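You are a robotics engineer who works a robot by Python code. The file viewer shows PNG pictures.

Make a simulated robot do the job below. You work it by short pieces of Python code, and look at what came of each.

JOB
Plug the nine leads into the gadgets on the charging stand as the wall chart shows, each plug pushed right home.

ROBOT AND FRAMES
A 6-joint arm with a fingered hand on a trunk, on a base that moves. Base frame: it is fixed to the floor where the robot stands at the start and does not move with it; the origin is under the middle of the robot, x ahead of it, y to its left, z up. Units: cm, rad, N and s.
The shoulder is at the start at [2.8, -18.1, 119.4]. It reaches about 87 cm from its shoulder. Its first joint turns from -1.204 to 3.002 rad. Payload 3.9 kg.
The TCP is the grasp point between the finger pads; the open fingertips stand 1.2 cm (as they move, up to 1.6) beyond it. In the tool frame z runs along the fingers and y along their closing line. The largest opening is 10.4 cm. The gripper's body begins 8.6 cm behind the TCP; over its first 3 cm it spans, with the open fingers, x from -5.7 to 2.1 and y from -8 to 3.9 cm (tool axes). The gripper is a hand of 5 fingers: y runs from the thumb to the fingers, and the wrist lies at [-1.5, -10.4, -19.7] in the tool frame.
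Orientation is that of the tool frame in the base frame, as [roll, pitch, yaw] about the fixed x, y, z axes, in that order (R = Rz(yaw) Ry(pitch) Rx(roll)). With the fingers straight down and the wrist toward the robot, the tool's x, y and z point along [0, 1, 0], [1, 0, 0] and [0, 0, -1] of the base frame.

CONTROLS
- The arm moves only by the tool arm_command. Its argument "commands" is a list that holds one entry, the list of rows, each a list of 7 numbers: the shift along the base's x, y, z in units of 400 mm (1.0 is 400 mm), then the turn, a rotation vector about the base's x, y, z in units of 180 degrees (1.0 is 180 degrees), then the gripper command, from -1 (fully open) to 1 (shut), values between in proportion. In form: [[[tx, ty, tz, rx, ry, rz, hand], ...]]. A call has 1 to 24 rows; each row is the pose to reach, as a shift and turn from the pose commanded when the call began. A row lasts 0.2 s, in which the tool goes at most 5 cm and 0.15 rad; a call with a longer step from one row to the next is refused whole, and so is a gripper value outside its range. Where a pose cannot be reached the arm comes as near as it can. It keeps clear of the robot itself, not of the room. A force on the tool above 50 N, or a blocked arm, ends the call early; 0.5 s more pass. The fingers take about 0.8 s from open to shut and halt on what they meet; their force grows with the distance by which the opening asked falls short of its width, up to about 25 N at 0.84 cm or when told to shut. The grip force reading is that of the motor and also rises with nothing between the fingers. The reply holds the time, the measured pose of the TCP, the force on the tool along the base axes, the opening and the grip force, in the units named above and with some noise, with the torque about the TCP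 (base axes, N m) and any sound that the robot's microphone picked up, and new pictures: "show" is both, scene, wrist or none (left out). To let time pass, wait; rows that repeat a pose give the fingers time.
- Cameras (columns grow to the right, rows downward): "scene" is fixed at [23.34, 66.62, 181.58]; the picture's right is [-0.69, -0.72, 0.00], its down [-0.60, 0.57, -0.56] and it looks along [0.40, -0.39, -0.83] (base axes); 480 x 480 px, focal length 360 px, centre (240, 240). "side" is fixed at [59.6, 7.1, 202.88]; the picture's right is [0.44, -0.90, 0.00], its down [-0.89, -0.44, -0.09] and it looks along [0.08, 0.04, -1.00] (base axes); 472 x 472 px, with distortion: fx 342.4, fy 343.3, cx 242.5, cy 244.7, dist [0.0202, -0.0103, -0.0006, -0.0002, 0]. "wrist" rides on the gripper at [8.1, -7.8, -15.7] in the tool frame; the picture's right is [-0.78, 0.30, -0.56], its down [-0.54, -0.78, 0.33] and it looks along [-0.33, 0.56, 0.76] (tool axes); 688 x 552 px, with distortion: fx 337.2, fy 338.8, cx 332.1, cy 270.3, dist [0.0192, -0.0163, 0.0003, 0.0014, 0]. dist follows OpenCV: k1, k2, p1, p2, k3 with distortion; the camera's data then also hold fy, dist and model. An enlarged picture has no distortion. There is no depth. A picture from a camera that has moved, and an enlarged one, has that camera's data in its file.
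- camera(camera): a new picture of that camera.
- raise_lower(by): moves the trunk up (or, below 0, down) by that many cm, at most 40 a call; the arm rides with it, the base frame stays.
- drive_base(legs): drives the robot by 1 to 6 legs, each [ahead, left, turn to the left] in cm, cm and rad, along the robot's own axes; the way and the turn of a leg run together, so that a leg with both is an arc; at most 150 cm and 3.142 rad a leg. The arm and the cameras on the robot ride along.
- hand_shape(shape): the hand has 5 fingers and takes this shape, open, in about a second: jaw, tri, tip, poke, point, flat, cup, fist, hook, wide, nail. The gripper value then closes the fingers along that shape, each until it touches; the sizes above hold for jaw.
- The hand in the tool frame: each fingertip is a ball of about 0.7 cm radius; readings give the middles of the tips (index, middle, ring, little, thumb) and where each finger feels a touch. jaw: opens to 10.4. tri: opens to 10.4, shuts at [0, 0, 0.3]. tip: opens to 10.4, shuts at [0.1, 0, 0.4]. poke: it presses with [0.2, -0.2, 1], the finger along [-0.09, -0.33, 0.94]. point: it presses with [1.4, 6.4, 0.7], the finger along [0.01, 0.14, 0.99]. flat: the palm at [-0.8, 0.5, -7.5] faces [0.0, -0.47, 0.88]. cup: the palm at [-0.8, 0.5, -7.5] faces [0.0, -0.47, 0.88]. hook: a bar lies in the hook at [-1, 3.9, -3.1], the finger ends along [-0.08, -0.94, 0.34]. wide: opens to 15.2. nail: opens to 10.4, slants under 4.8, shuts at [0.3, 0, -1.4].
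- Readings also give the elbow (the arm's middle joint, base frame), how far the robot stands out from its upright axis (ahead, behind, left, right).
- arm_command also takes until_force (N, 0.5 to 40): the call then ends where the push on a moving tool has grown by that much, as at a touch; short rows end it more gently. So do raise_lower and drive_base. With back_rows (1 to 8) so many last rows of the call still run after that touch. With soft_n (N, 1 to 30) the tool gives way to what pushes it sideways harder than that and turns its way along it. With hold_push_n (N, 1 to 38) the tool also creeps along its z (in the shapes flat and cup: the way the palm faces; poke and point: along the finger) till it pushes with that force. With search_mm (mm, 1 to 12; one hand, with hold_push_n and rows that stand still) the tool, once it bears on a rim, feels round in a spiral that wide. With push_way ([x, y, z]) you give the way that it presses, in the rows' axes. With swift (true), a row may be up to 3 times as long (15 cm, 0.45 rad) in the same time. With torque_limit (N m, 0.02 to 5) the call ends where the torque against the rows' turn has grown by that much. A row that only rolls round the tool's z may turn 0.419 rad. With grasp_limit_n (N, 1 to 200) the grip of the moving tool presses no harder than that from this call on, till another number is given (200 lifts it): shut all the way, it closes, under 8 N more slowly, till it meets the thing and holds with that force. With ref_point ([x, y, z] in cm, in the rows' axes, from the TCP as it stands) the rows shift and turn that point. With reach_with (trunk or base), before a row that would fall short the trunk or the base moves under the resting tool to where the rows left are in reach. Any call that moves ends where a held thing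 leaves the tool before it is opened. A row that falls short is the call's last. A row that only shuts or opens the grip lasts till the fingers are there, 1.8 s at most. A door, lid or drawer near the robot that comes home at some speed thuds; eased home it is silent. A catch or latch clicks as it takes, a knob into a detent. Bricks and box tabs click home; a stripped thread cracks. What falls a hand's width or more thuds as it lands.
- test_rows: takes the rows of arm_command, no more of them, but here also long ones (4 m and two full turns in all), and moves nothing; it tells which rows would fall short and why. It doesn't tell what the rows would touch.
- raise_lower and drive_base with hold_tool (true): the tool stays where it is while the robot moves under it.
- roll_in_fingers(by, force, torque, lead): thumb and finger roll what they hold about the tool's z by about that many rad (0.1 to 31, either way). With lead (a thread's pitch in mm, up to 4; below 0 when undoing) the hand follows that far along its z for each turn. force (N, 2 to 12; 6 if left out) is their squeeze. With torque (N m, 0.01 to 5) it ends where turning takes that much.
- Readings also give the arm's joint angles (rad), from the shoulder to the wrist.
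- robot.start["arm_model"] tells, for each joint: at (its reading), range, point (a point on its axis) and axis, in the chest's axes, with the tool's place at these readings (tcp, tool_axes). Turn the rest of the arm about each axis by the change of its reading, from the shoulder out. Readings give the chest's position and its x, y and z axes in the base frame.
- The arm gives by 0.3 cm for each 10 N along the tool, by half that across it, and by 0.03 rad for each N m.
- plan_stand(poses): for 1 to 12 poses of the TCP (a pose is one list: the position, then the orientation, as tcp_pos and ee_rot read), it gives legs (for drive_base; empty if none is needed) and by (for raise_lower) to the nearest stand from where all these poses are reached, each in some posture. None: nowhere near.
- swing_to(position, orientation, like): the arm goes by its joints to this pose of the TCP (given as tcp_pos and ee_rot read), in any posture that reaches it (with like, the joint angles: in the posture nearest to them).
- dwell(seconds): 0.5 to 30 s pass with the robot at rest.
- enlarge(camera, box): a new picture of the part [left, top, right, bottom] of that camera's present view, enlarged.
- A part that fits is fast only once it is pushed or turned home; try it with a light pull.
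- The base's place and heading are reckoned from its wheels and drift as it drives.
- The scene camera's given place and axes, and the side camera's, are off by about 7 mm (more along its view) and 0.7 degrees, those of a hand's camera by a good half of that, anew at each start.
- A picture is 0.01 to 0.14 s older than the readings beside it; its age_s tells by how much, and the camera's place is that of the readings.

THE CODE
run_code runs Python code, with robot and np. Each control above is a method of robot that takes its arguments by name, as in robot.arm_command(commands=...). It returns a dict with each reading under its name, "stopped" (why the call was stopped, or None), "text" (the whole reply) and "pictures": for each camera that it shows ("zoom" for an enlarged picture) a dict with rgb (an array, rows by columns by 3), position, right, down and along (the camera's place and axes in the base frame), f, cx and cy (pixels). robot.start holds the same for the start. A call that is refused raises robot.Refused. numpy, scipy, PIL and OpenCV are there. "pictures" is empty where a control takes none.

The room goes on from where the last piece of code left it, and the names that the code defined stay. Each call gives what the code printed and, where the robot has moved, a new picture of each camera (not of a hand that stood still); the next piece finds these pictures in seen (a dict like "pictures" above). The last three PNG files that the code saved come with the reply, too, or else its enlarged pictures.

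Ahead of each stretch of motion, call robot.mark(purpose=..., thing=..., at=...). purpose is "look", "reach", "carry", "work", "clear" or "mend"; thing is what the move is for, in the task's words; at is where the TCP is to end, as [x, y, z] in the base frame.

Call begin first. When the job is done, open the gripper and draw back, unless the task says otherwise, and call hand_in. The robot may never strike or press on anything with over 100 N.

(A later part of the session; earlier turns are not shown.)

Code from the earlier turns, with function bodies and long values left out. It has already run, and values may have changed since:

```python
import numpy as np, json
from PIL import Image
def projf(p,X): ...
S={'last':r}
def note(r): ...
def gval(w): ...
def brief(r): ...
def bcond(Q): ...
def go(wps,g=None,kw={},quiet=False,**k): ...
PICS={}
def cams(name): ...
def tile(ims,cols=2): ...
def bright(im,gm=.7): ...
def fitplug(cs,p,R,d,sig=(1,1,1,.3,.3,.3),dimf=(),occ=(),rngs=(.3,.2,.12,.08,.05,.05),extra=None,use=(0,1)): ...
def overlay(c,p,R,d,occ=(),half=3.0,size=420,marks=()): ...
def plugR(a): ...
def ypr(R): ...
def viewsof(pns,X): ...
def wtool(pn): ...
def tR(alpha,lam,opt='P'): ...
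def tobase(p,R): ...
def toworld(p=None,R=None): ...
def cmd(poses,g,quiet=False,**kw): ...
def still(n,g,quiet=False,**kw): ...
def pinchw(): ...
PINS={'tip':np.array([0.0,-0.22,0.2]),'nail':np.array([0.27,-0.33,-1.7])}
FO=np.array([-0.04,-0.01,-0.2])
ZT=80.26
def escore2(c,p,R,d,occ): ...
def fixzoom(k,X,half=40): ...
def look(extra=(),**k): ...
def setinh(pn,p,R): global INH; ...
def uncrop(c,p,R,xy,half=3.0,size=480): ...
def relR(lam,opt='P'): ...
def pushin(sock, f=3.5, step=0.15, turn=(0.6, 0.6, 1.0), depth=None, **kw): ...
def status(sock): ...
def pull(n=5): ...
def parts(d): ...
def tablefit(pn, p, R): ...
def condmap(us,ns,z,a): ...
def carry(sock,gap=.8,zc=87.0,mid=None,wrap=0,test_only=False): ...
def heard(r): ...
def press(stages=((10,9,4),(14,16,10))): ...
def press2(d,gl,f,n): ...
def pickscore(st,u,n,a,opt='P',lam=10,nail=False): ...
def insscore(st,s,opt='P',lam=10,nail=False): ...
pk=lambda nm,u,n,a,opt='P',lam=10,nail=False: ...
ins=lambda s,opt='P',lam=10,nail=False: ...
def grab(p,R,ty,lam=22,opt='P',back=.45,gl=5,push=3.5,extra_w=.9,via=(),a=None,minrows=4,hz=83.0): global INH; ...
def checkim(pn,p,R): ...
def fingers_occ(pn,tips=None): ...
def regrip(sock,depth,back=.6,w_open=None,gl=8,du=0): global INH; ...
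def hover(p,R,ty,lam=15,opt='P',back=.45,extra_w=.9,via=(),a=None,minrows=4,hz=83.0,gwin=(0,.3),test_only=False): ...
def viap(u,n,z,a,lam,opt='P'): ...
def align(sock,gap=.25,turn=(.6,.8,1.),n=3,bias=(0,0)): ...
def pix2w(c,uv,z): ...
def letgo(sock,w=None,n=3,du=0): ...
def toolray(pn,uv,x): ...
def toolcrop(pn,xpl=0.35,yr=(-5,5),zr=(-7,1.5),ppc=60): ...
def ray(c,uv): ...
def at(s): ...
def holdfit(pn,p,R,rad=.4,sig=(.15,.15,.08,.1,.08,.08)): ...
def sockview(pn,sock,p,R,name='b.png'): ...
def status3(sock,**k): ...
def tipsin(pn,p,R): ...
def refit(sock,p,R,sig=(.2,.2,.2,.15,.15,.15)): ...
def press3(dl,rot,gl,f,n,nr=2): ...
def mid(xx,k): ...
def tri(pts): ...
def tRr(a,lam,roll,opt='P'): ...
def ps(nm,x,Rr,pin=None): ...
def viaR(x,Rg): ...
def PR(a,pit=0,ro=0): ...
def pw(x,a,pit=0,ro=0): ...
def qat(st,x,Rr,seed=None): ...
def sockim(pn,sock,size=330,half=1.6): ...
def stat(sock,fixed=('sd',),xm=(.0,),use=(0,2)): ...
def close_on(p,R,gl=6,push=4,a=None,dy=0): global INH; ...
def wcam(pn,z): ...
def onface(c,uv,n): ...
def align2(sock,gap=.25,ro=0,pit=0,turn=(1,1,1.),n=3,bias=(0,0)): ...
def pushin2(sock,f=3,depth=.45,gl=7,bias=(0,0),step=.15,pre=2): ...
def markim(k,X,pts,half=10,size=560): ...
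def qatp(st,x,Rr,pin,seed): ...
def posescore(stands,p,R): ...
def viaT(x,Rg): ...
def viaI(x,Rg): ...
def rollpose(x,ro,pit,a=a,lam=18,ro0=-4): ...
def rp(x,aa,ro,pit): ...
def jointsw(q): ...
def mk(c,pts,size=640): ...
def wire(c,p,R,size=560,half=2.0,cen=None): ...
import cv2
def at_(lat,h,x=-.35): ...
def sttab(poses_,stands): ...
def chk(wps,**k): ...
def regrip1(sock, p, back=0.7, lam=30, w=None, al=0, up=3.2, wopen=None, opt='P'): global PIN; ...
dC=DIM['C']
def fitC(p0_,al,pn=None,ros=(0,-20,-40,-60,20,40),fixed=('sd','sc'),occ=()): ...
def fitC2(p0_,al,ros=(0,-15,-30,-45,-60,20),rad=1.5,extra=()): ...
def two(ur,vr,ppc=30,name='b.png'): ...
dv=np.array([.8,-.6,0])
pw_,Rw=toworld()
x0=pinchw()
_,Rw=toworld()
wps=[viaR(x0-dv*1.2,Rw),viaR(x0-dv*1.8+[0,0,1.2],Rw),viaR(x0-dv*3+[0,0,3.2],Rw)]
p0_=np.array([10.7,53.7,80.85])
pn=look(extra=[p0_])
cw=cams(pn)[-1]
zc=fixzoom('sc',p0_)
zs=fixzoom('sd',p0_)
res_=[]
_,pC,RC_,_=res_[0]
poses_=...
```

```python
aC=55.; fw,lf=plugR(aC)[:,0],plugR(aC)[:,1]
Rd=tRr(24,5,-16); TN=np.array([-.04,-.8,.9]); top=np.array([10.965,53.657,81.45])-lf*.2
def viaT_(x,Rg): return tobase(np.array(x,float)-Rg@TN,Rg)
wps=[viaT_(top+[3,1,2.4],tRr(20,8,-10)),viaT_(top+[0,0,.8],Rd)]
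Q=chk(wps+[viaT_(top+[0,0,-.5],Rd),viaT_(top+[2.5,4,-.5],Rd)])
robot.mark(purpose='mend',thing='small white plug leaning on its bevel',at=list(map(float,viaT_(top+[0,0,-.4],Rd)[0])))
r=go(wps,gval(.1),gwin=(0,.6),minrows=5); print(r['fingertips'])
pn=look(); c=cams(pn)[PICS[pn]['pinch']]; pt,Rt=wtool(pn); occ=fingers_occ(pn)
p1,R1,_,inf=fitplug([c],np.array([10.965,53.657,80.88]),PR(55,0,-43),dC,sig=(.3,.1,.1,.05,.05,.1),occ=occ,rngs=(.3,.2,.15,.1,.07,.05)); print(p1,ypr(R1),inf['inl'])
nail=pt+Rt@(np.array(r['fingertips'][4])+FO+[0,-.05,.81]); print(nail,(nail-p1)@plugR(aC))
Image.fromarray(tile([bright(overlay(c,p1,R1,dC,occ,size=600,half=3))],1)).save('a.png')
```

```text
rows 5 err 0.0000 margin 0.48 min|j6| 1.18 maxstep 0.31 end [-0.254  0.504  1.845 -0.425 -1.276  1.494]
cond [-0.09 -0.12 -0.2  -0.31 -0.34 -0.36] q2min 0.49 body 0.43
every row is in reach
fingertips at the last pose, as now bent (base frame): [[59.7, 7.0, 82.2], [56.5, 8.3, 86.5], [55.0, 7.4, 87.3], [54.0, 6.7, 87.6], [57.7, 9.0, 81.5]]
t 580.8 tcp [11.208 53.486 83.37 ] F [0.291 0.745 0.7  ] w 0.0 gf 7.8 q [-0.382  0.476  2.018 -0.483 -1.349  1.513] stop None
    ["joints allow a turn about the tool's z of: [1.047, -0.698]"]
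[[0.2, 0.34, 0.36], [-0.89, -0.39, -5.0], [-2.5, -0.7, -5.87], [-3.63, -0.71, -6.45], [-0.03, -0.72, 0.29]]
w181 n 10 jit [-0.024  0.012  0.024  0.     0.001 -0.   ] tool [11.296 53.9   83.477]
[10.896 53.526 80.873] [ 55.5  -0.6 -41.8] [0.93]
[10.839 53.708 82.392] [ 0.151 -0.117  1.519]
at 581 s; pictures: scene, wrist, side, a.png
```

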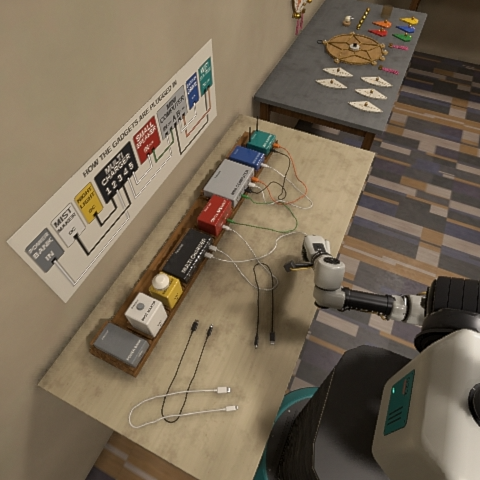

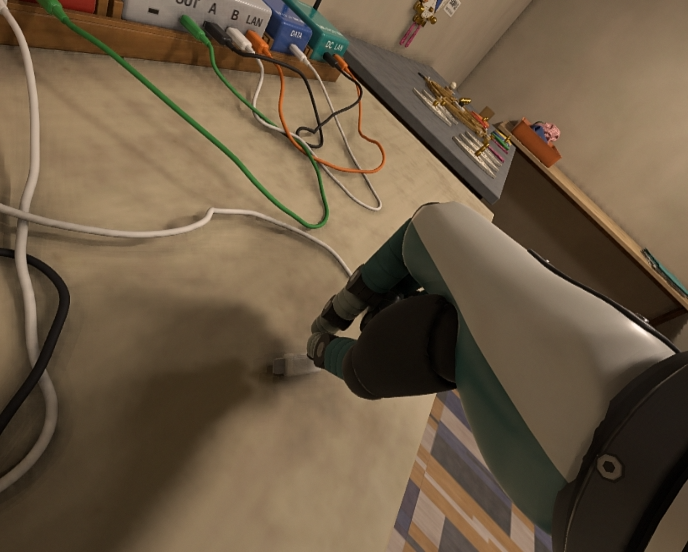

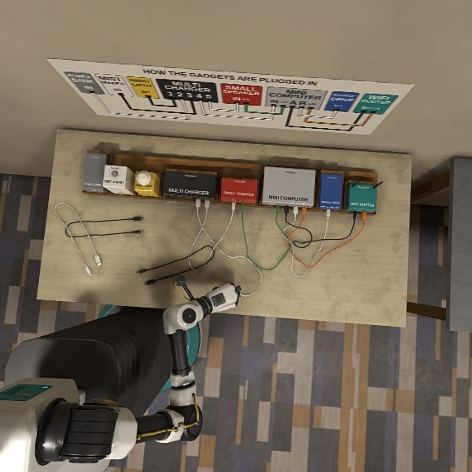

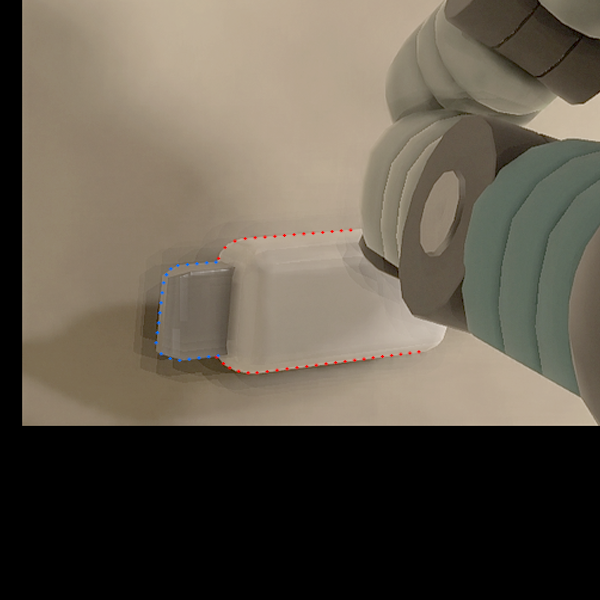

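```python
pw_,Rw=toworld()
steps=[(.15,.45),(.2,.75),(.25,.92),(.32,1.05),(.4,1.18),(.47,1.3),(.5,1.42),(.5,1.55),(.5,1.68),(.5,1.8)]
r=cmd([tobase(pw_-lf*s_-[0,0,z_],Rw) for s_,z_ in steps],S['g'],until_force=3); print(r['fingertips'])
pn=look(); c=cams(pn)[PICS[pn]['pinch']]; pt,Rt=wtool(pn); occ=fingers_occ(pn); res_=[]
for ro in (0,-20,-42):
    p2,R2,_,inf=fitplug([c],p1-lf*.3*(1+ro/42)-[0,0,.22*(1+ro/42)],PR(55,0,ro),dC,sig=(.3,.15,.1,.05,.05,.1),occ=occ,rngs=(.3,.2,.15,.1,.07,.05)); res_.append((escore2(c,p2,R2,dC,occ),p2,R2)); print(res_[-1][0],p2,ypr(R2),inf['inl'])
_,p2,R2=max(res_,key=lambda t:t[0])
nail=pt+Rt@(np.array(r['fingertips'][4])+FO+[0,-.05,.81]); print(nail,(nail-p2)@plugR(aC))
Image.fromarray(tile([bright(overlay(c,p2,R2,dC,occ,size=600,half=3))],1)).save('a.png')
```

```text
t 583.1 tcp [11.564 54.013 82.19 ] F [ 0.114 -0.259  1.1  ] w 0.0 gf 7.6 q [-0.367  0.468  1.962 -0.49  -1.306  1.527] stop stopped in row 9: the force on the tool changed by as much as was asked; the commanded pose now lies on the row's line, as far along as the tool got
    ["joints allow a turn about the tool's z of: [1.047, -0.873]", "stopped in row 9: the force on the tool changed by as much as was asked; the commanded pose now lies on the row's line, as far along as the tool got"]
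[[0.2, 0.34, 0.36], [-0.84, -0.3, -5.79], [-2.5, -0.38, -6.55], [-3.67, -0.56, -7.07], [-0.03, -0.72, 0.29]]
w182 n 5 jit [ 0.002 -0.014  0.012  0.    -0.001 -0.   ] tool [11.815 54.459 82.123]
4.377511501312256 [10.986 53.809 80.655] [54.7 -1.4  0.7] [0.95]
3.895115613937378 [10.847 53.816 80.835] [ 55.   -0.2 -20. ] [0.8]
3.673351287841797 [10.845 53.812 80.884] [ 54.7  -2.4 -41.1] [0.78]
[11.356 54.271 81.038] [-0.038 -0.59   0.383]
at 583 s; pictures: scene, wrist, side, a.png
```

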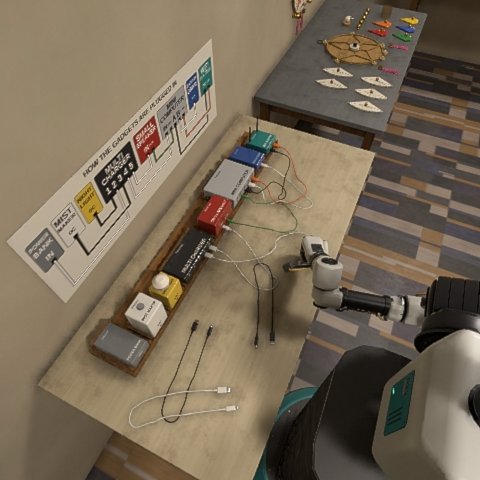

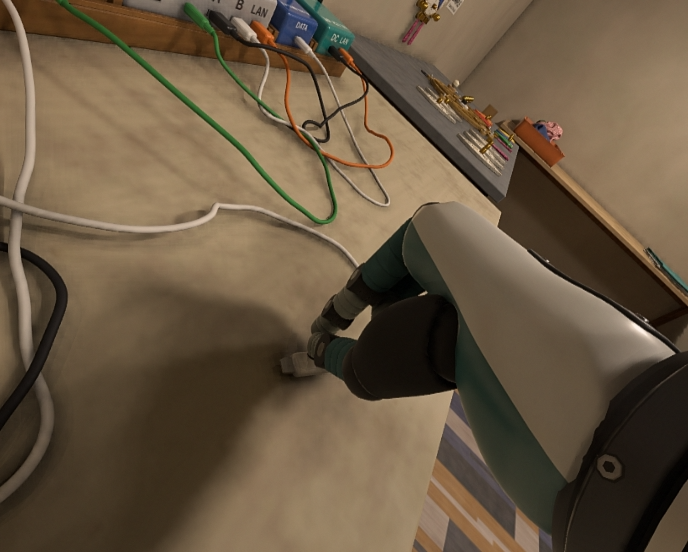

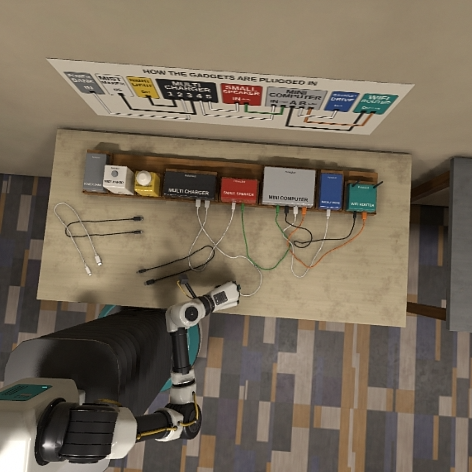

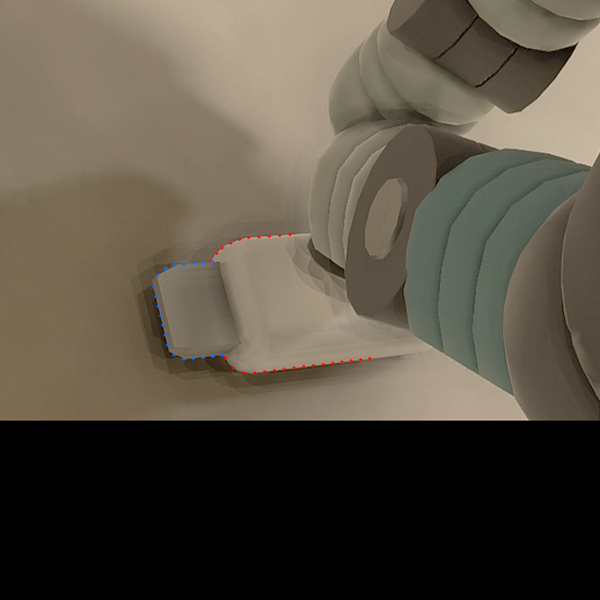

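```python
pC,RC_=p2,R2; Rg=tR(55,17); xa=pC-RC_[:,0]*.6
robot.mark(purpose='reach',thing='small plug of the white lead',at=list(map(float,tobase(xa-Rg@PINS['nail'],Rg)[0])))
r=note(robot.raise_lower(by=7.5)); brief(r)
pn=look(extra=[pC]); ex=viewsof([pn],pC); zc=fixzoom('sc',pC); res_=[]
for ro in (0,-20,-42):
    p2,R2,_,inf=fitplug(ex+[zc],pC+lf*.25*(-ro/42)+[0,0,.22*(-ro/42)],PR(55,0,ro),dC,sig=(.3,.15,.1,.05,.05,.1),rngs=(.3,.2,.15,.1,.07,.05)); res_.append((sum(escore2(c_,p2,R2,dC,()) for c_ in ex+[zc]),p2,R2)); print(res_[-1][0],p2,ypr(R2),inf['inl'])
_,p2,R2=max(res_,key=lambda t:t[0])
Image.fromarray(tile([bright(overlay(c_,p2,R2,dC,size=520,half=3)) for c_ in ex+[zc]],2)).save('a.png')
```

```text
t 584.6 tcp [11.69  53.813 89.62 ] F [-0.963 -0.268  0.1  ] w 0.0 gf 8.1 q [-0.37   0.461  1.948 -0.489 -1.306  1.513] stop None
w183 n 16 jit [ 0.049 -0.001 -0.034 -0.    -0.002 -0.   ] tool [11.872 54.364 89.567]
6.4236226081848145 [10.868 53.545 80.801] [58.2 -1.8 -0.4] [0.82, 0.4]
6.814712047576904 [10.8   53.566 80.892] [ 58.5  -0.4 -21. ] [0.82, 0.43]
7.014841794967651 [10.811 53.564 80.858] [ 58.2  -1.4 -40.6] [0.97, 0.37]
at 585 s; pictures: scene, wrist, side, a.png
```

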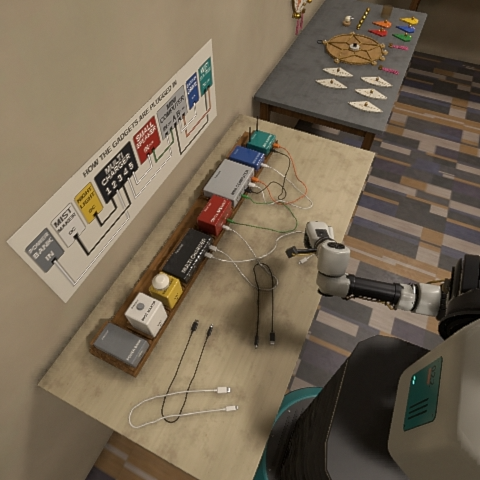

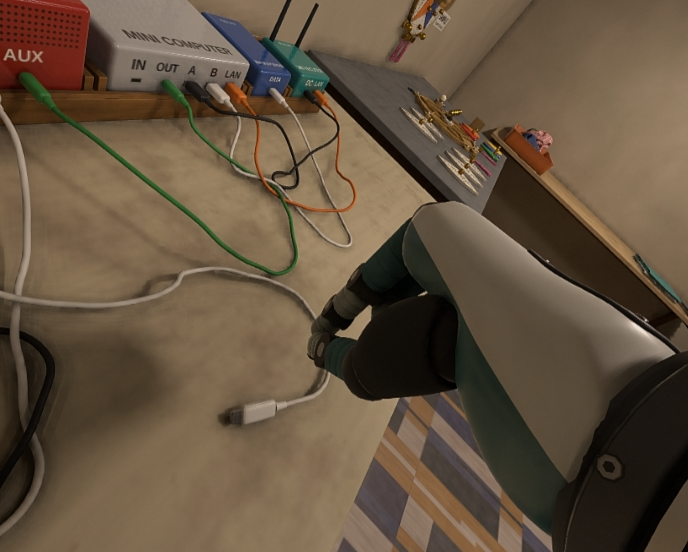

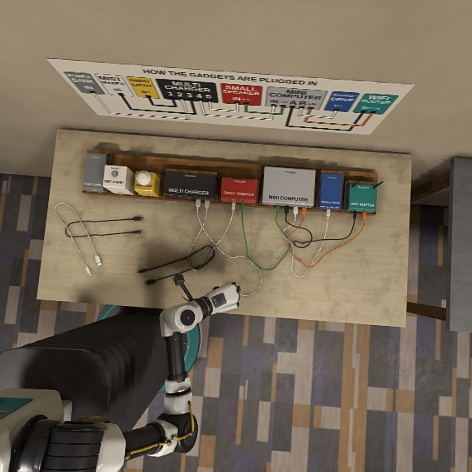

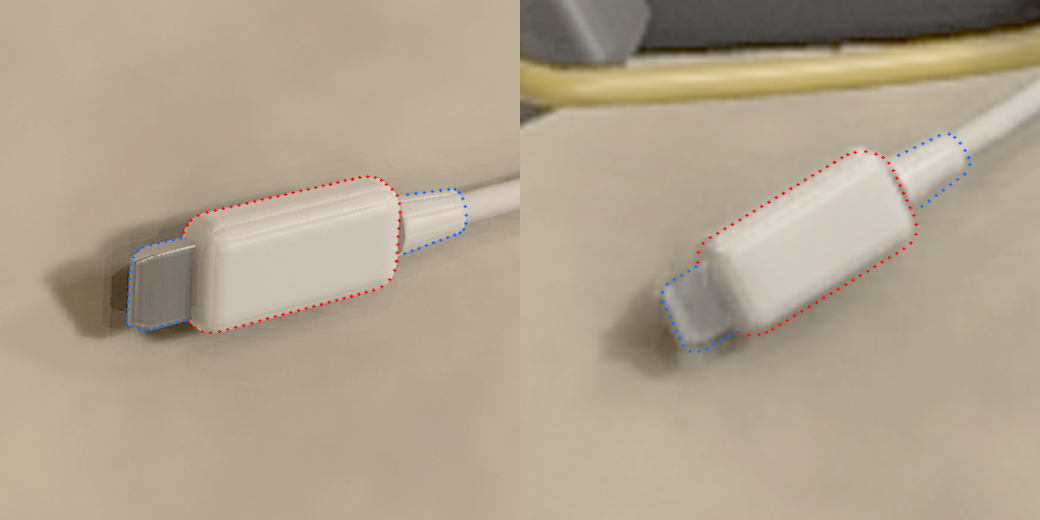

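```python
pC=np.array([10.81,53.56,80.86]); aC=58.2; fw,lf=plugR(aC)[:,0],plugR(aC)[:,1]
Rg=tR(aC,16); xa=pC-fw*.55+lf*.25
wps=[tobase(np.array([xa[0]+.3,xa[1]+.3,84.2])-tRr(48,12,-6)@PINS['nail'],tRr(48,12,-6)),tobase(np.array([xa[0],xa[1],82.55])-Rg@PINS['nail'],Rg)]
Q=chk(wps+[tobase(np.array([xa[0],xa[1],80.9])-Rg@PINS['nail'],Rg)])
assert bcond(Q).max()<-.06
r=note(robot.hand_shape(shape='nail')); S['g']=-1.; PIN=PINS['nail']; S['ty']='C'; S['opt']='P'; S['gr']=dict(lam=16,back=.55,a=aC)
r=go(wps,gval(1.5),minrows=9,gwin=(0,.3)); print(r['fingertips'])
pn=look(); c=cams(pn)[PICS[pn]['pinch']]; occ=fingers_occ(pn)
p1,R1,_,inf=fitplug([c],pC,PR(aC,0,-41),dC,sig=(.3,.1,.1,.05,.05,.1),occ=occ,rngs=(.3,.2,.15,.1,.07,.05),extra=lambda p,R:(p[2]-80.865)/.02); print(p1,ypr(R1),inf['inl'],tipsin(pn,p1,plugR(ypr(R1)[0])))
Image.fromarray(bright(overlay(c,p1,R1,dC,occ,size=640,half=3))).save('a.png')
```

```text
rows 7 err 0.0001 margin 0.56 min|j6| 0.50 maxstep 0.20 end [-0.536  0.743  1.689  0.262 -0.498  1.087]
cond [-0.34 -0.34 -0.33 -0.31 -0.28 -0.24 -0.23 -0.24] q2min 0.48 body 0.42
every row is in reach
fingertips at the last pose, as now bent (base frame): [[53.5, 9.3, 79.0], [52.4, 6.7, 84.7], [52.0, 5.0, 84.9], [51.6, 3.7, 85.2], [52.5, 9.2, 79.1]]
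t 588.4 tcp [11.048 52.443 80.96 ] F [-0.684 -0.377 -1.   ] w 1.53 gf 0.2 q [-0.606  0.819  1.761  0.213 -0.503  1.216] stop None
    ["joints allow a turn about the tool's z of: [2.269, -0.349]"]
[[0.33, 1.39, -1.39], [-0.9, -0.4, -4.64], [-2.45, -0.72, -5.55], [-3.65, -0.86, -6.19], [0.24, -1.62, -1.52]]
w184 n 10 jit [ 0.029 -0.038 -0.008 -0.    -0.001  0.   ] tool [11.184 52.888 80.941]
[10.774 53.537 80.867] [ 58.8   0.1 -40.9] [0.92] [-0.857 -1.036  1.683 -0.964  1.975  1.781]
at 588 s; pictures: scene, wrist, side, a.png
```

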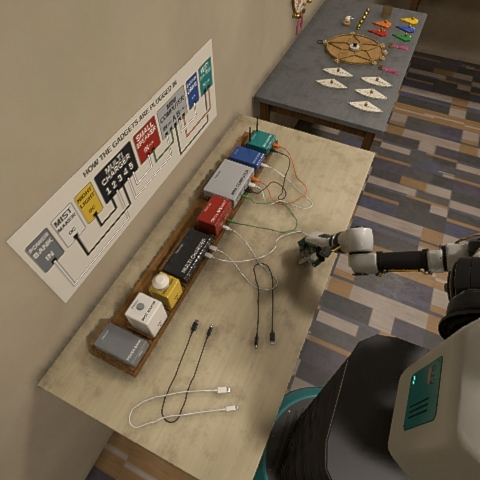

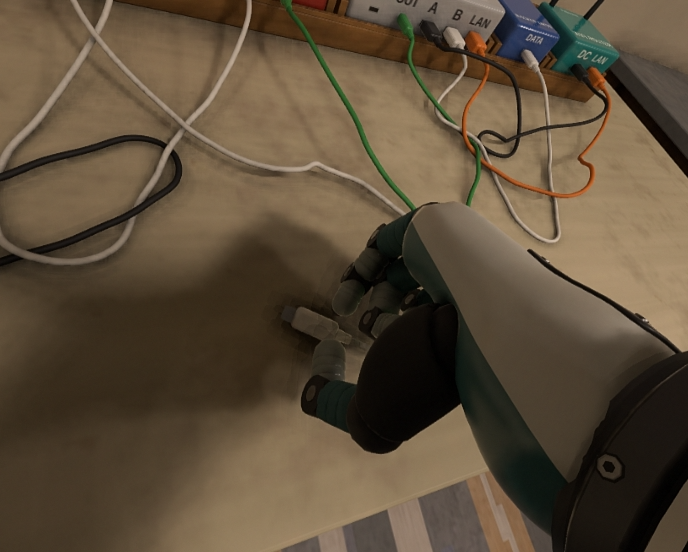

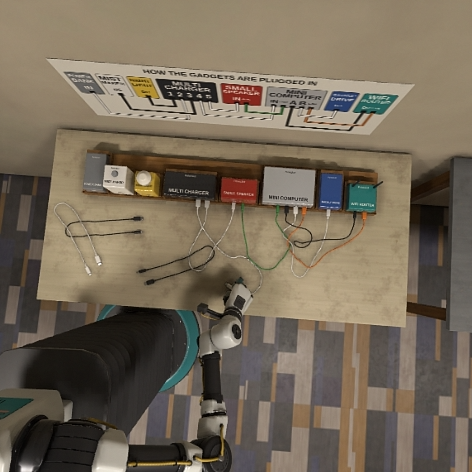

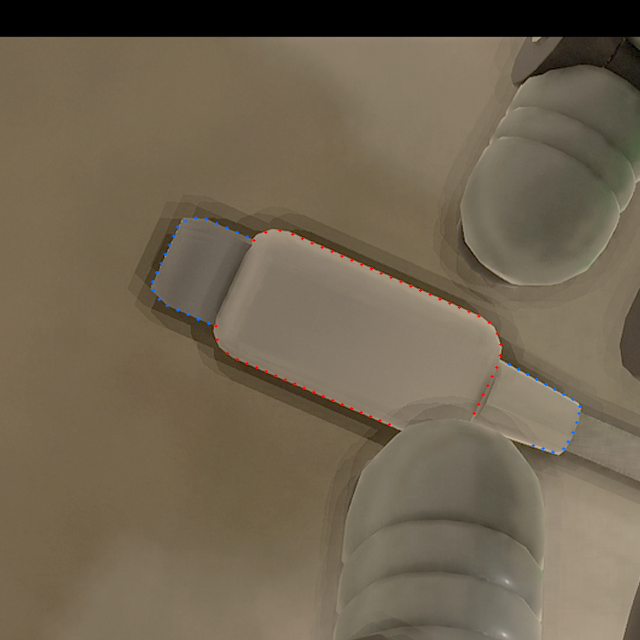

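```python
pC,aC=p1,float(ypr(R1)[0]); fw,lf=plugR(aC)[:,0],plugR(aC)[:,1]
x0=pinchw(); _,Rw=toworld(); xs=x0+fw*.42+lf*.04
poses=[viaR([xs[0],xs[1],z_],Rw) for z_ in (82.2,81.9,81.7,81.55,81.4,81.25,81.1,80.95,80.8,80.65,80.5)]
r=cmd(poses,S['g'],until_force=3); print(pinchw(),r['fingertips'])
def fitroll(pn,p,al,ros=(0,-20,-40),dl=(0,.25)):
    c=cams(pn)[PICS[pn]['pinch']]; occ=fingers_occ(pn); res_=[]
    hz=lambda ro: ZT+.27+.345*abs(np.sin(ro))+.12*abs(np.cos(ro))
    for ro in ros:
        for l_ in dl:
            p0_=p+plugR(al)[:,1]*l_; p0_[2]=hz(np.radians(ro))
            p2,R2,_,inf=fitplug([c],p0_,PR(al,0,ro),dC,sig=(.3,.2,.2,.05,.05,.1),occ=occ,rngs=(.3,.2,.15,.1,.07,.05),extra=lambda p,R:(p[2]-hz(np.radians(ypr(R)[2])))/.03); res_.append((escore2(c,p2,R2,dC,occ),p2,R2,inf['inl']))
    res_.sort(key=lambda t:-t[0])
    for e_,p2,R2,inl in res_[:4]: print(round(e_,2),p2,ypr(R2),inl)
    _,p2,R2,_=res_[0]; print('tips',tipsin(pn,p2,plugR(ypr(R2)[0]))); Image.fromarray(bright(overlay(c,p2,R2,dC,occ,size=640,half=3))).save('a.png'); return p2,R2
pn=look(); p2,R2=fitroll(pn,pC,aC)
```

```text
t 590.9 tcp [10.766 52.875 79.27 ] F [0.648 0.284 0.5  ] w 1.54 gf 0.0 q [-0.546  0.742  1.714  0.241 -0.511  1.107] stop stopped in row 9: the force on the tool changed by as much as was asked; the commanded pose now lies on the row's line, as far along as the tool got
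    ['touch: [-, -, -, -, [-0.24, -1.49, -0.78]]', "joints allow a turn about the tool's z of: [2.618, -0.349]", "stopped in row 9: the force on the tool changed by as much as was asked; the commanded pose now lies on the row's line, as far along as the tool got"]
[10.913 53.142 80.971] [[0.3, 1.51, -1.46], [-0.9, -0.4, -4.64], [-2.45, -0.72, -5.55], [-3.65, -0.86, -6.19], [0.24, -1.62, -1.52]]
w185 n 4 jit [ 0.041 -0.024 -0.02  -0.    -0.    -0.   ] tool [10.888 53.276 79.278]
4.82 [10.648 53.339 80.85 ] [ 61.9  -2.1 -39.9] [0.85]
4.82 [10.649 53.339 80.85 ] [ 61.8  -2.2 -40. ] [0.89]
4.42 [10.705 53.395 80.684] [61.5 -2.9 -1.1] [0.81]
4.32 [10.674 53.368 80.77 ] [ 62.   -1.8 -17.3] [0.86]
tips [-0.544 -1.543  0.093 -0.426  1.586  0.138]
at 591 s; pictures: scene, wrist, side, a.png
```

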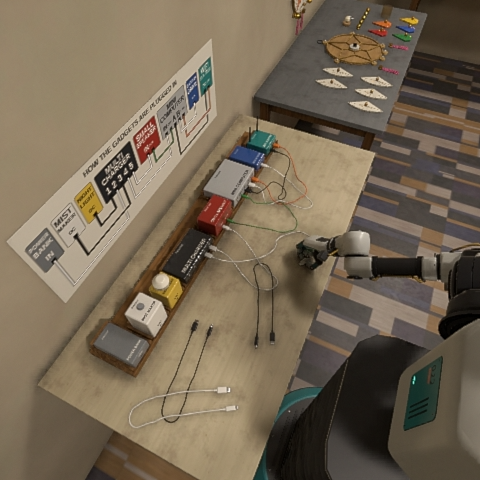

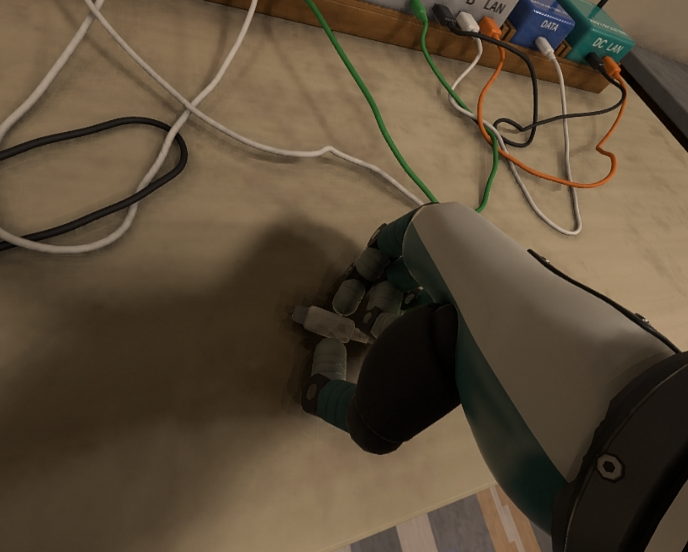

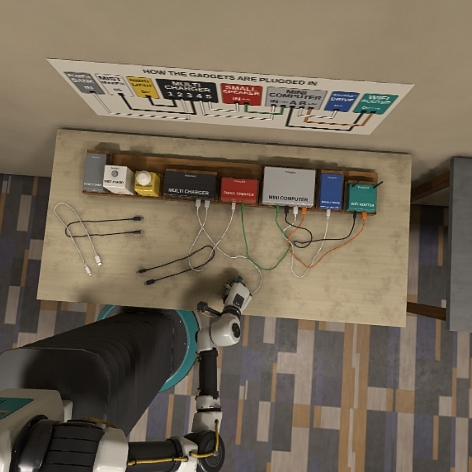

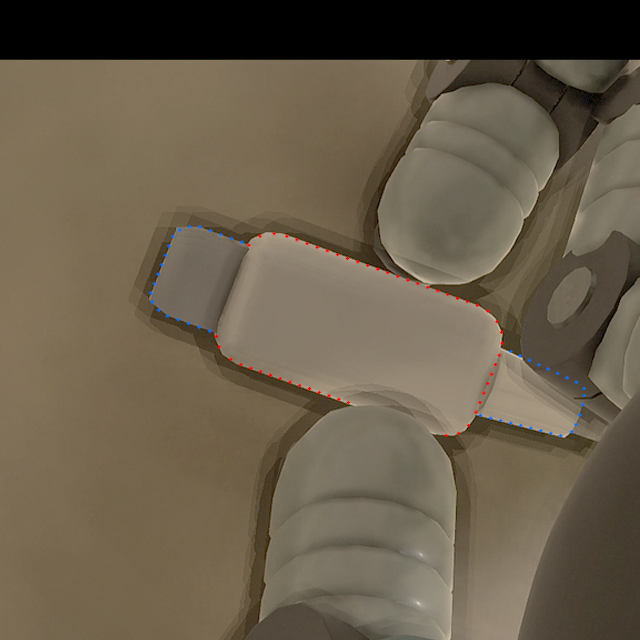

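```python
zc=fixzoom('sc',p2); zs=fixzoom('sd',p2); pt,Rt=wtool(pn); tp=pt+(np.array(r['fingertips'])[[0,4]]+FO)@Rt.T
def crop(c,cen,half,size=760,pts=()):
    uv0=projf(c,np.array([cen]))[0]; s_=np.linalg.norm(projf(c,np.array([cen+np.array(c['right'])]))[0]-uv0); h=half*s_
    k=size/(2*h); M=np.array([[k,0,-k*(uv0[0]-h)],[0,k,-k*(uv0[1]-h)]]); im=cv2.warpAffine(np.clip(c['rgb'].astype(float)*1.8,0,255).astype(np.uint8),M,(size,size),flags=cv2.INTER_CUBIC)
    for u_,v_ in (projf(c,np.array(pts)) if len(pts) else []): cv2.circle(im,(int(k*(u_-uv0[0]+h)),int(k*(v_-uv0[1]+h))),3,(255,0,0),-1)
    return im
Image.fromarray(tile([crop(zc,p2,3.6,pts=tp),crop(zs,p2,3.6,pts=tp)],2)).save('a.png')
```

```text
at 591 s; pictures: a.png
```

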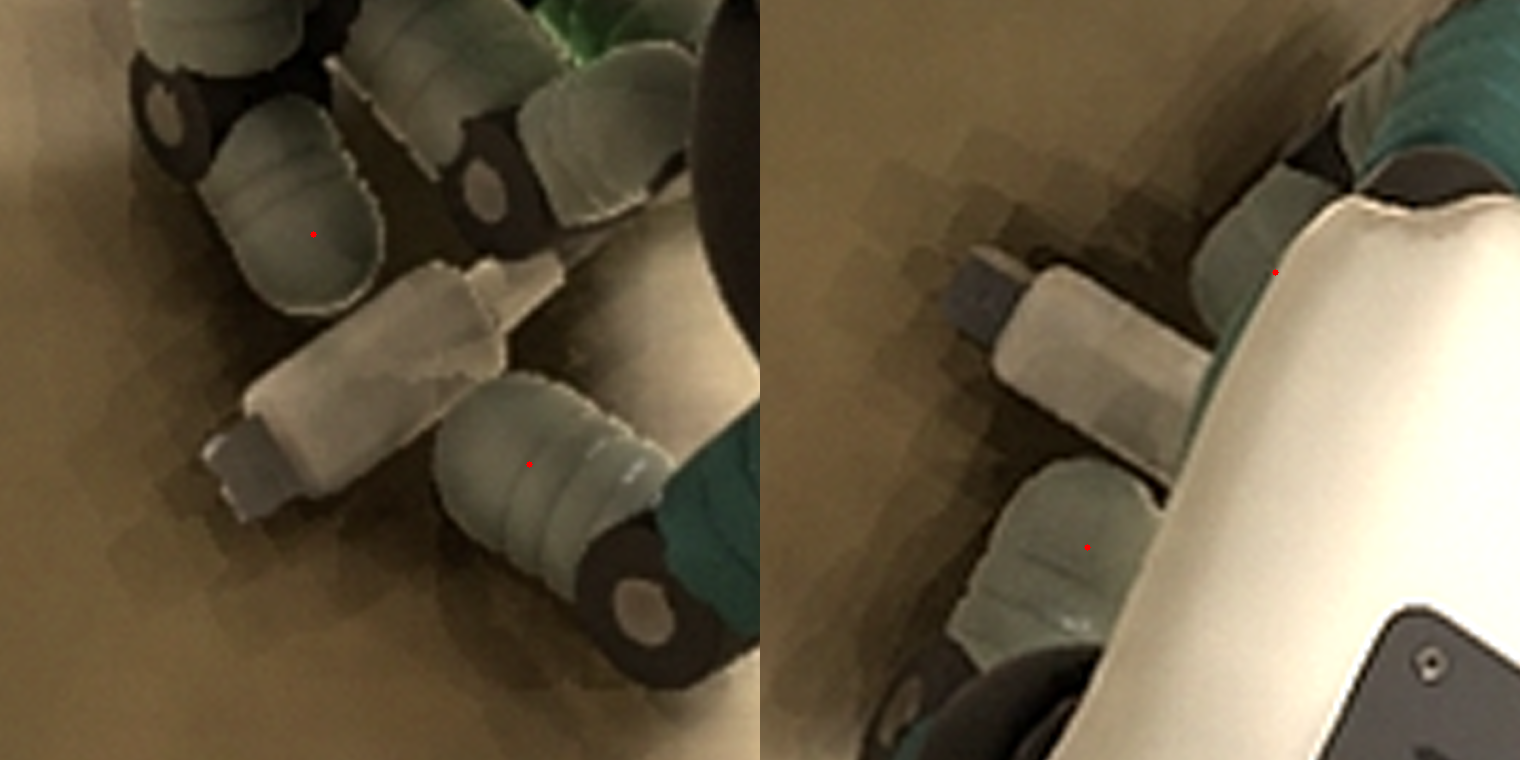

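```python
pC,aC=p2,float(ypr(R2)[0]); fw,lf=plugR(aC)[:,0],plugR(aC)[:,1]
x0=pinchw(); _,Rw=toworld(); Rg=tR(aC-1,16); g0=S['g']; g1=gval(.95)
xs=x0+lf*.12-fw*.03+[0,0,1.05]
r=cmd([viaR(x0+[0,0,.6],Rw),viaR(xs,Rg),viaR(xs,Rg),viaR(xs,Rg)],[g0,g0,g1,g1],grasp_limit_n=3); print(r['fingertips'])
pn=look(); p2,R2=fitroll(pn,pC,aC,ros=(-40,),dl=(0,))
```

```text
t 593.1 tcp [10.796 52.595 80.38 ] F [-0.191  0.611  0.9  ] w 1.1 gf 0.1 q [-0.585  0.799  1.747  0.276 -0.487  1.103] stop None
    ['mean force: [0.29, 0.26, 0.38]', "joints allow a turn about the tool's z of: [2.269, -0.349]"]
[[0.23, 1.05, -1.51], [-0.86, -0.39, -5.12], [-2.52, -0.71, -5.85], [-3.59, -0.82, -6.56], [0.35, -1.21, -1.62]]
w186 n 11 jit [ 0.003 -0.035  0.009 -0.    -0.001  0.   ] tool [10.773 53.037 80.343]
5.02 [10.558 53.259 80.851] [ 62.9  -0.2 -40.2] [0.98]
tips [-0.62  -0.929  1.188 -0.463  1.327  1.326]
at 593 s; pictures: scene, wrist, side, a.png
```

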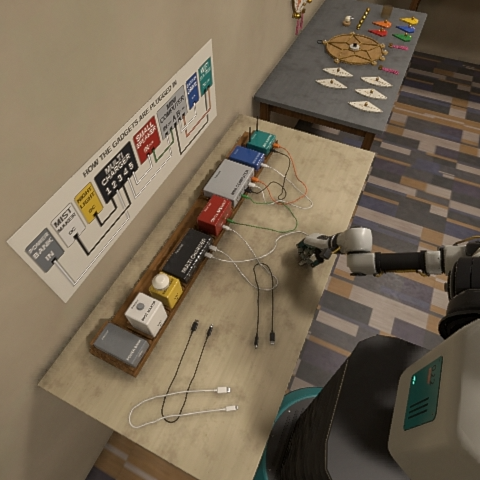

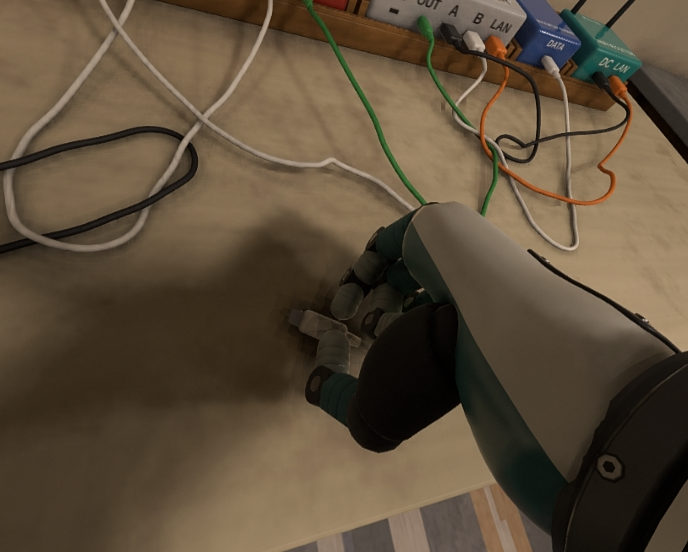

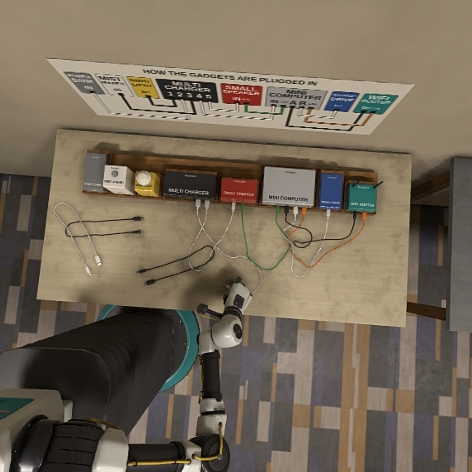

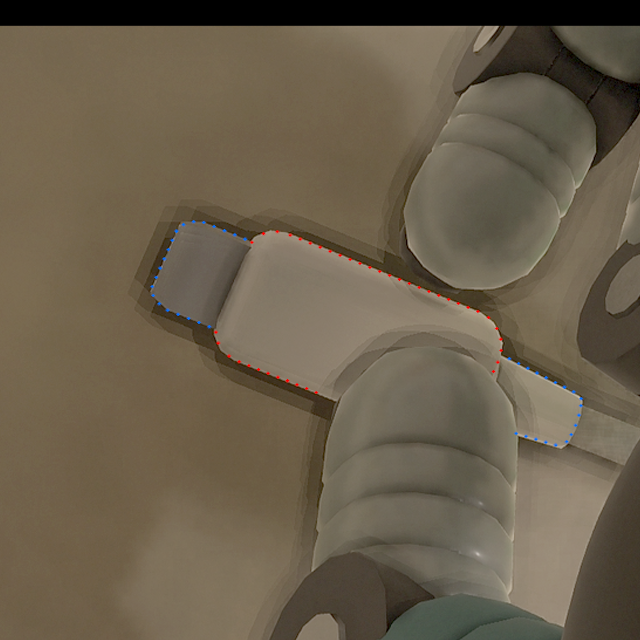

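```python
pC,aC=p2,float(ypr(R2)[0])
r=still(3,gval(1.15),quiet=True); print(r['gripper_width'],r['fingertips'][0],r['fingertips'][4])
pn=look(verbose=False); tt=tipsin(pn,pC,plugR(aC)); print(tt)
```

```text
1.14 [0.3, 1.27, -1.32] [0.33, -1.4, -1.52]
[-0.506 -1.144  1.023 -0.447  1.526  1.222]
at 594 s; pictures: scene, wrist, side, 2295_zoom.png, 2296_zoom.png
```

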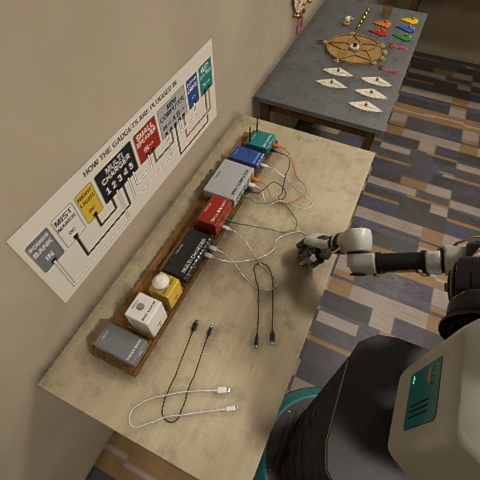

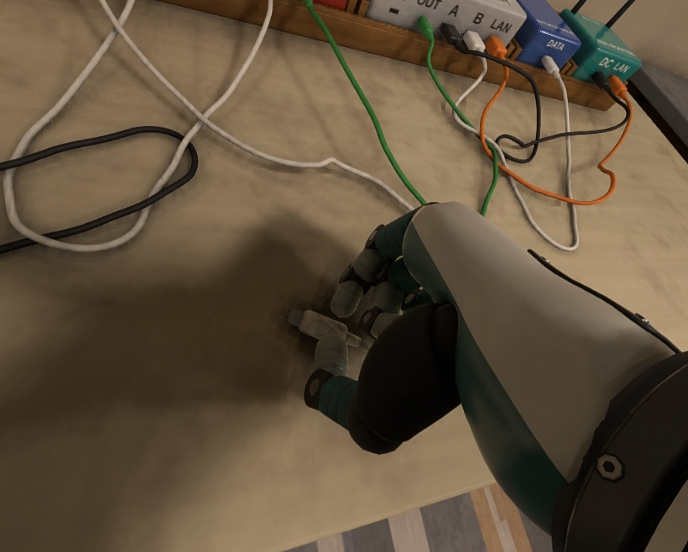

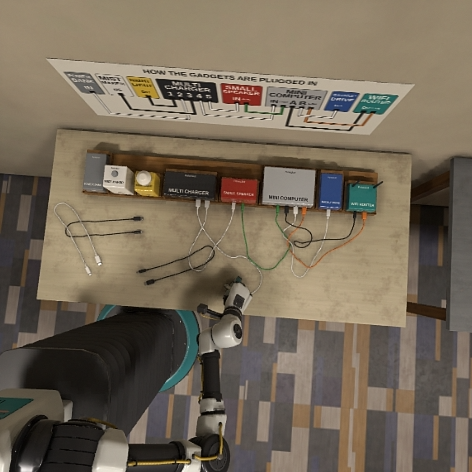

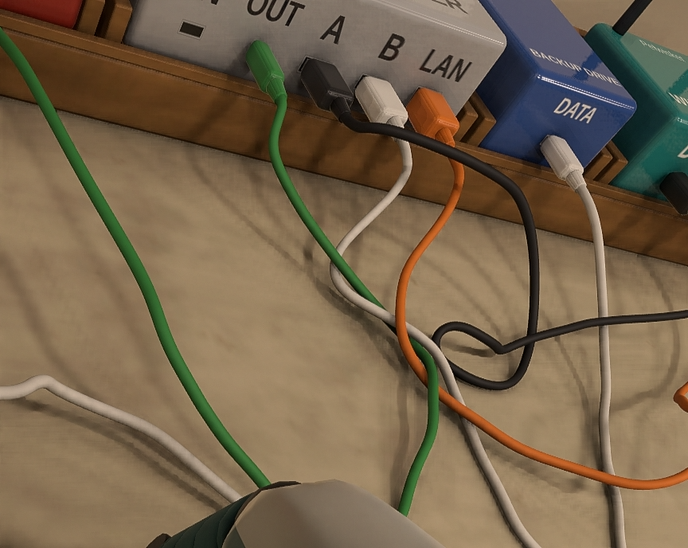

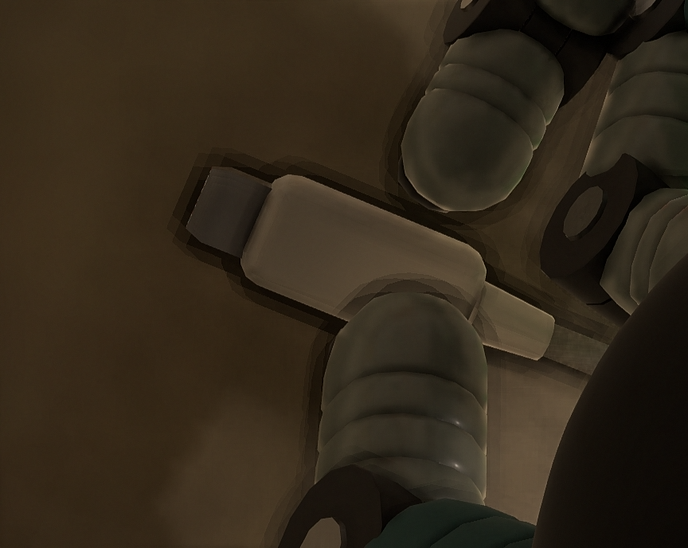

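```python
x0=pinchw(); _,Rw=toworld(); xs=x0+lf*.1; print(x0)
poses=[viaR([xs[0],xs[1],z_],Rw) for z_ in np.arange(x0[2]-.2,80.55,-.12)]
r=cmd(poses,S['g'],until_force=5); print(pinchw(),r['fingertips'])
pn=look(); p2,R2=fitroll(pn,pC,aC)
```

```text
[10.786 52.847 82.06 ]
t 596.7 tcp [10.712 52.628 79.3  ] F [0.068 0.725 1.7  ] w 1.2 gf 0.0 q [-0.559  0.759  1.716  0.29  -0.483  1.045] stop stopped in row 11: the force on the tool changed by as much as was asked; the commanded pose now lies on the row's line, as far along as the tool got
    ['touch: [[-0.08, 1.46, -0.88], -, -, -, [0.08, -0.74, -1.09]]', "joints allow a turn about the tool's z of: [2.443, -0.349]", "stopped in row 11: the force on the tool changed by as much as was asked; the commanded pose now lies on the row's line, as far along as the tool got"]
[10.705 52.887 80.98 ] [[0.3, 1.27, -1.32], [-0.89, -0.44, -4.67], [-2.46, -0.67, -5.54], [-3.59, -0.77, -6.29], [0.33, -1.4, -1.52]]
w188 n 9 jit [-0.033  0.1    0.028  0.    -0.001  0.001] tool [10.716 52.996 79.292]
4.67 [10.56  53.13  80.765] [ 62.6  -0.2 -18.4] [0.89]
4.62 [10.559 53.128 80.766] [ 62.5  -0.2 -18.6] [0.84]
4.55 [10.536 53.102 80.841] [ 62.5  -0.4 -39.7] [0.88]
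4.51 [10.536 53.098 80.848] [ 62.4  -0.7 -39.8] [0.87]
tips [-0.407 -1.207  0.06  -0.363  1.463  0.259]
at 597 s; pictures: scene, wrist, side, a.png
```

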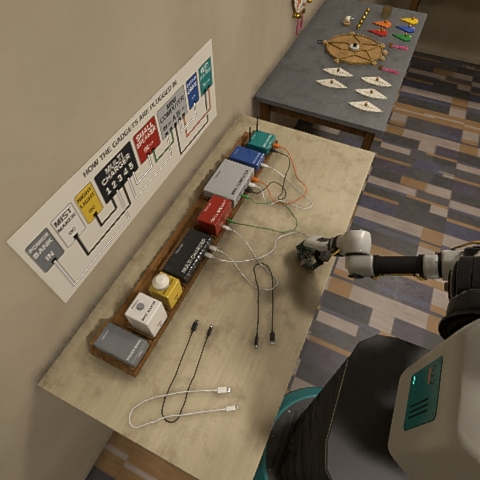

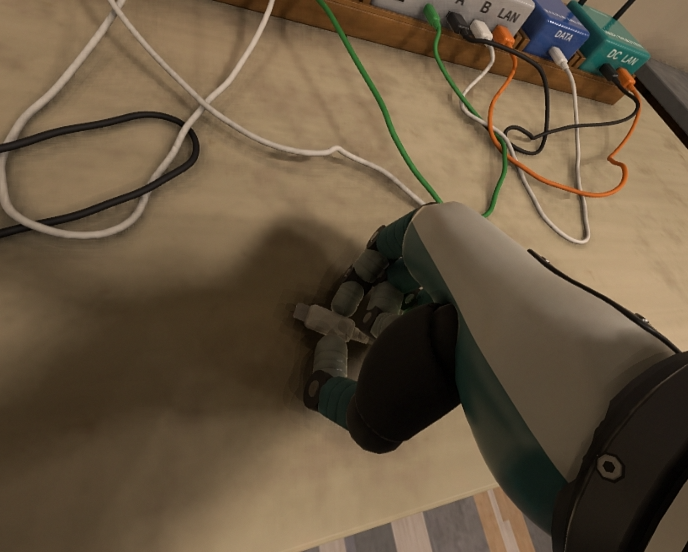

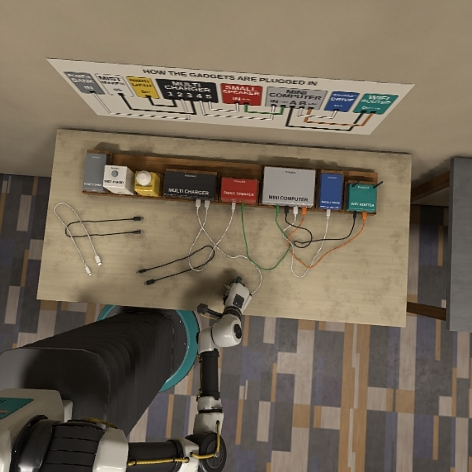

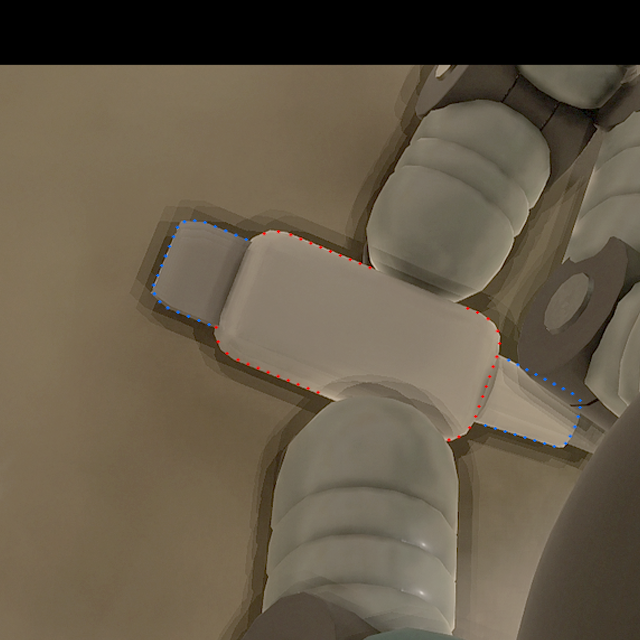

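```python
zc=fixzoom('sc',p2); zs=fixzoom('sd',p2); c=cams(pn)[PICS[pn]['pinch']]; occ=fingers_occ(pn)
ims=[crop(zs,p2+fw*.9,1.8,460),crop(zc,p2+fw*.9,1.8,460),crop(c,p2+fw*.9,1.8,460)]
c5=cams('w185')[PICS['w185']['pinch']]; ims.append(crop(c5,np.array([10.648,53.339,80.85])+fw*.9,1.8,460))
Image.fromarray(tile(ims,4)).save('a.png')
zs['xmin']=.3; zc['xmin']=.3
for ro in (0,-18,-40):
    p3,R3,_,inf=fitplug([c,zs,zc],p2,PR(62.5,0,ro),dC,sig=(.2,.2,.2,.1,.05,.1),occ=occ,rngs=(.15,.1,.07,.05)); print(p3,ypr(R3),inf['inl'],[round(escore2(c_,p3,R3,dC,occ),2) for c_ in (c,zs,zc)])
```

```text
[10.554 53.111 80.806] [62.  -1.   0.2] [0.82, 0.78, 0.4] [4.42, 4.98, 4.53]
[10.553 53.119 80.794] [ 62.6   0.  -17.4] [0.93, 0.76, 0.35] [4.68, 5.0, 4.36]
[10.549 53.11  80.82 ] [ 62.4  -0.4 -33.1] [0.89, 0.81, 0.51] [4.56, 5.05, 4.43]
at 597 s; pictures: a.png
```

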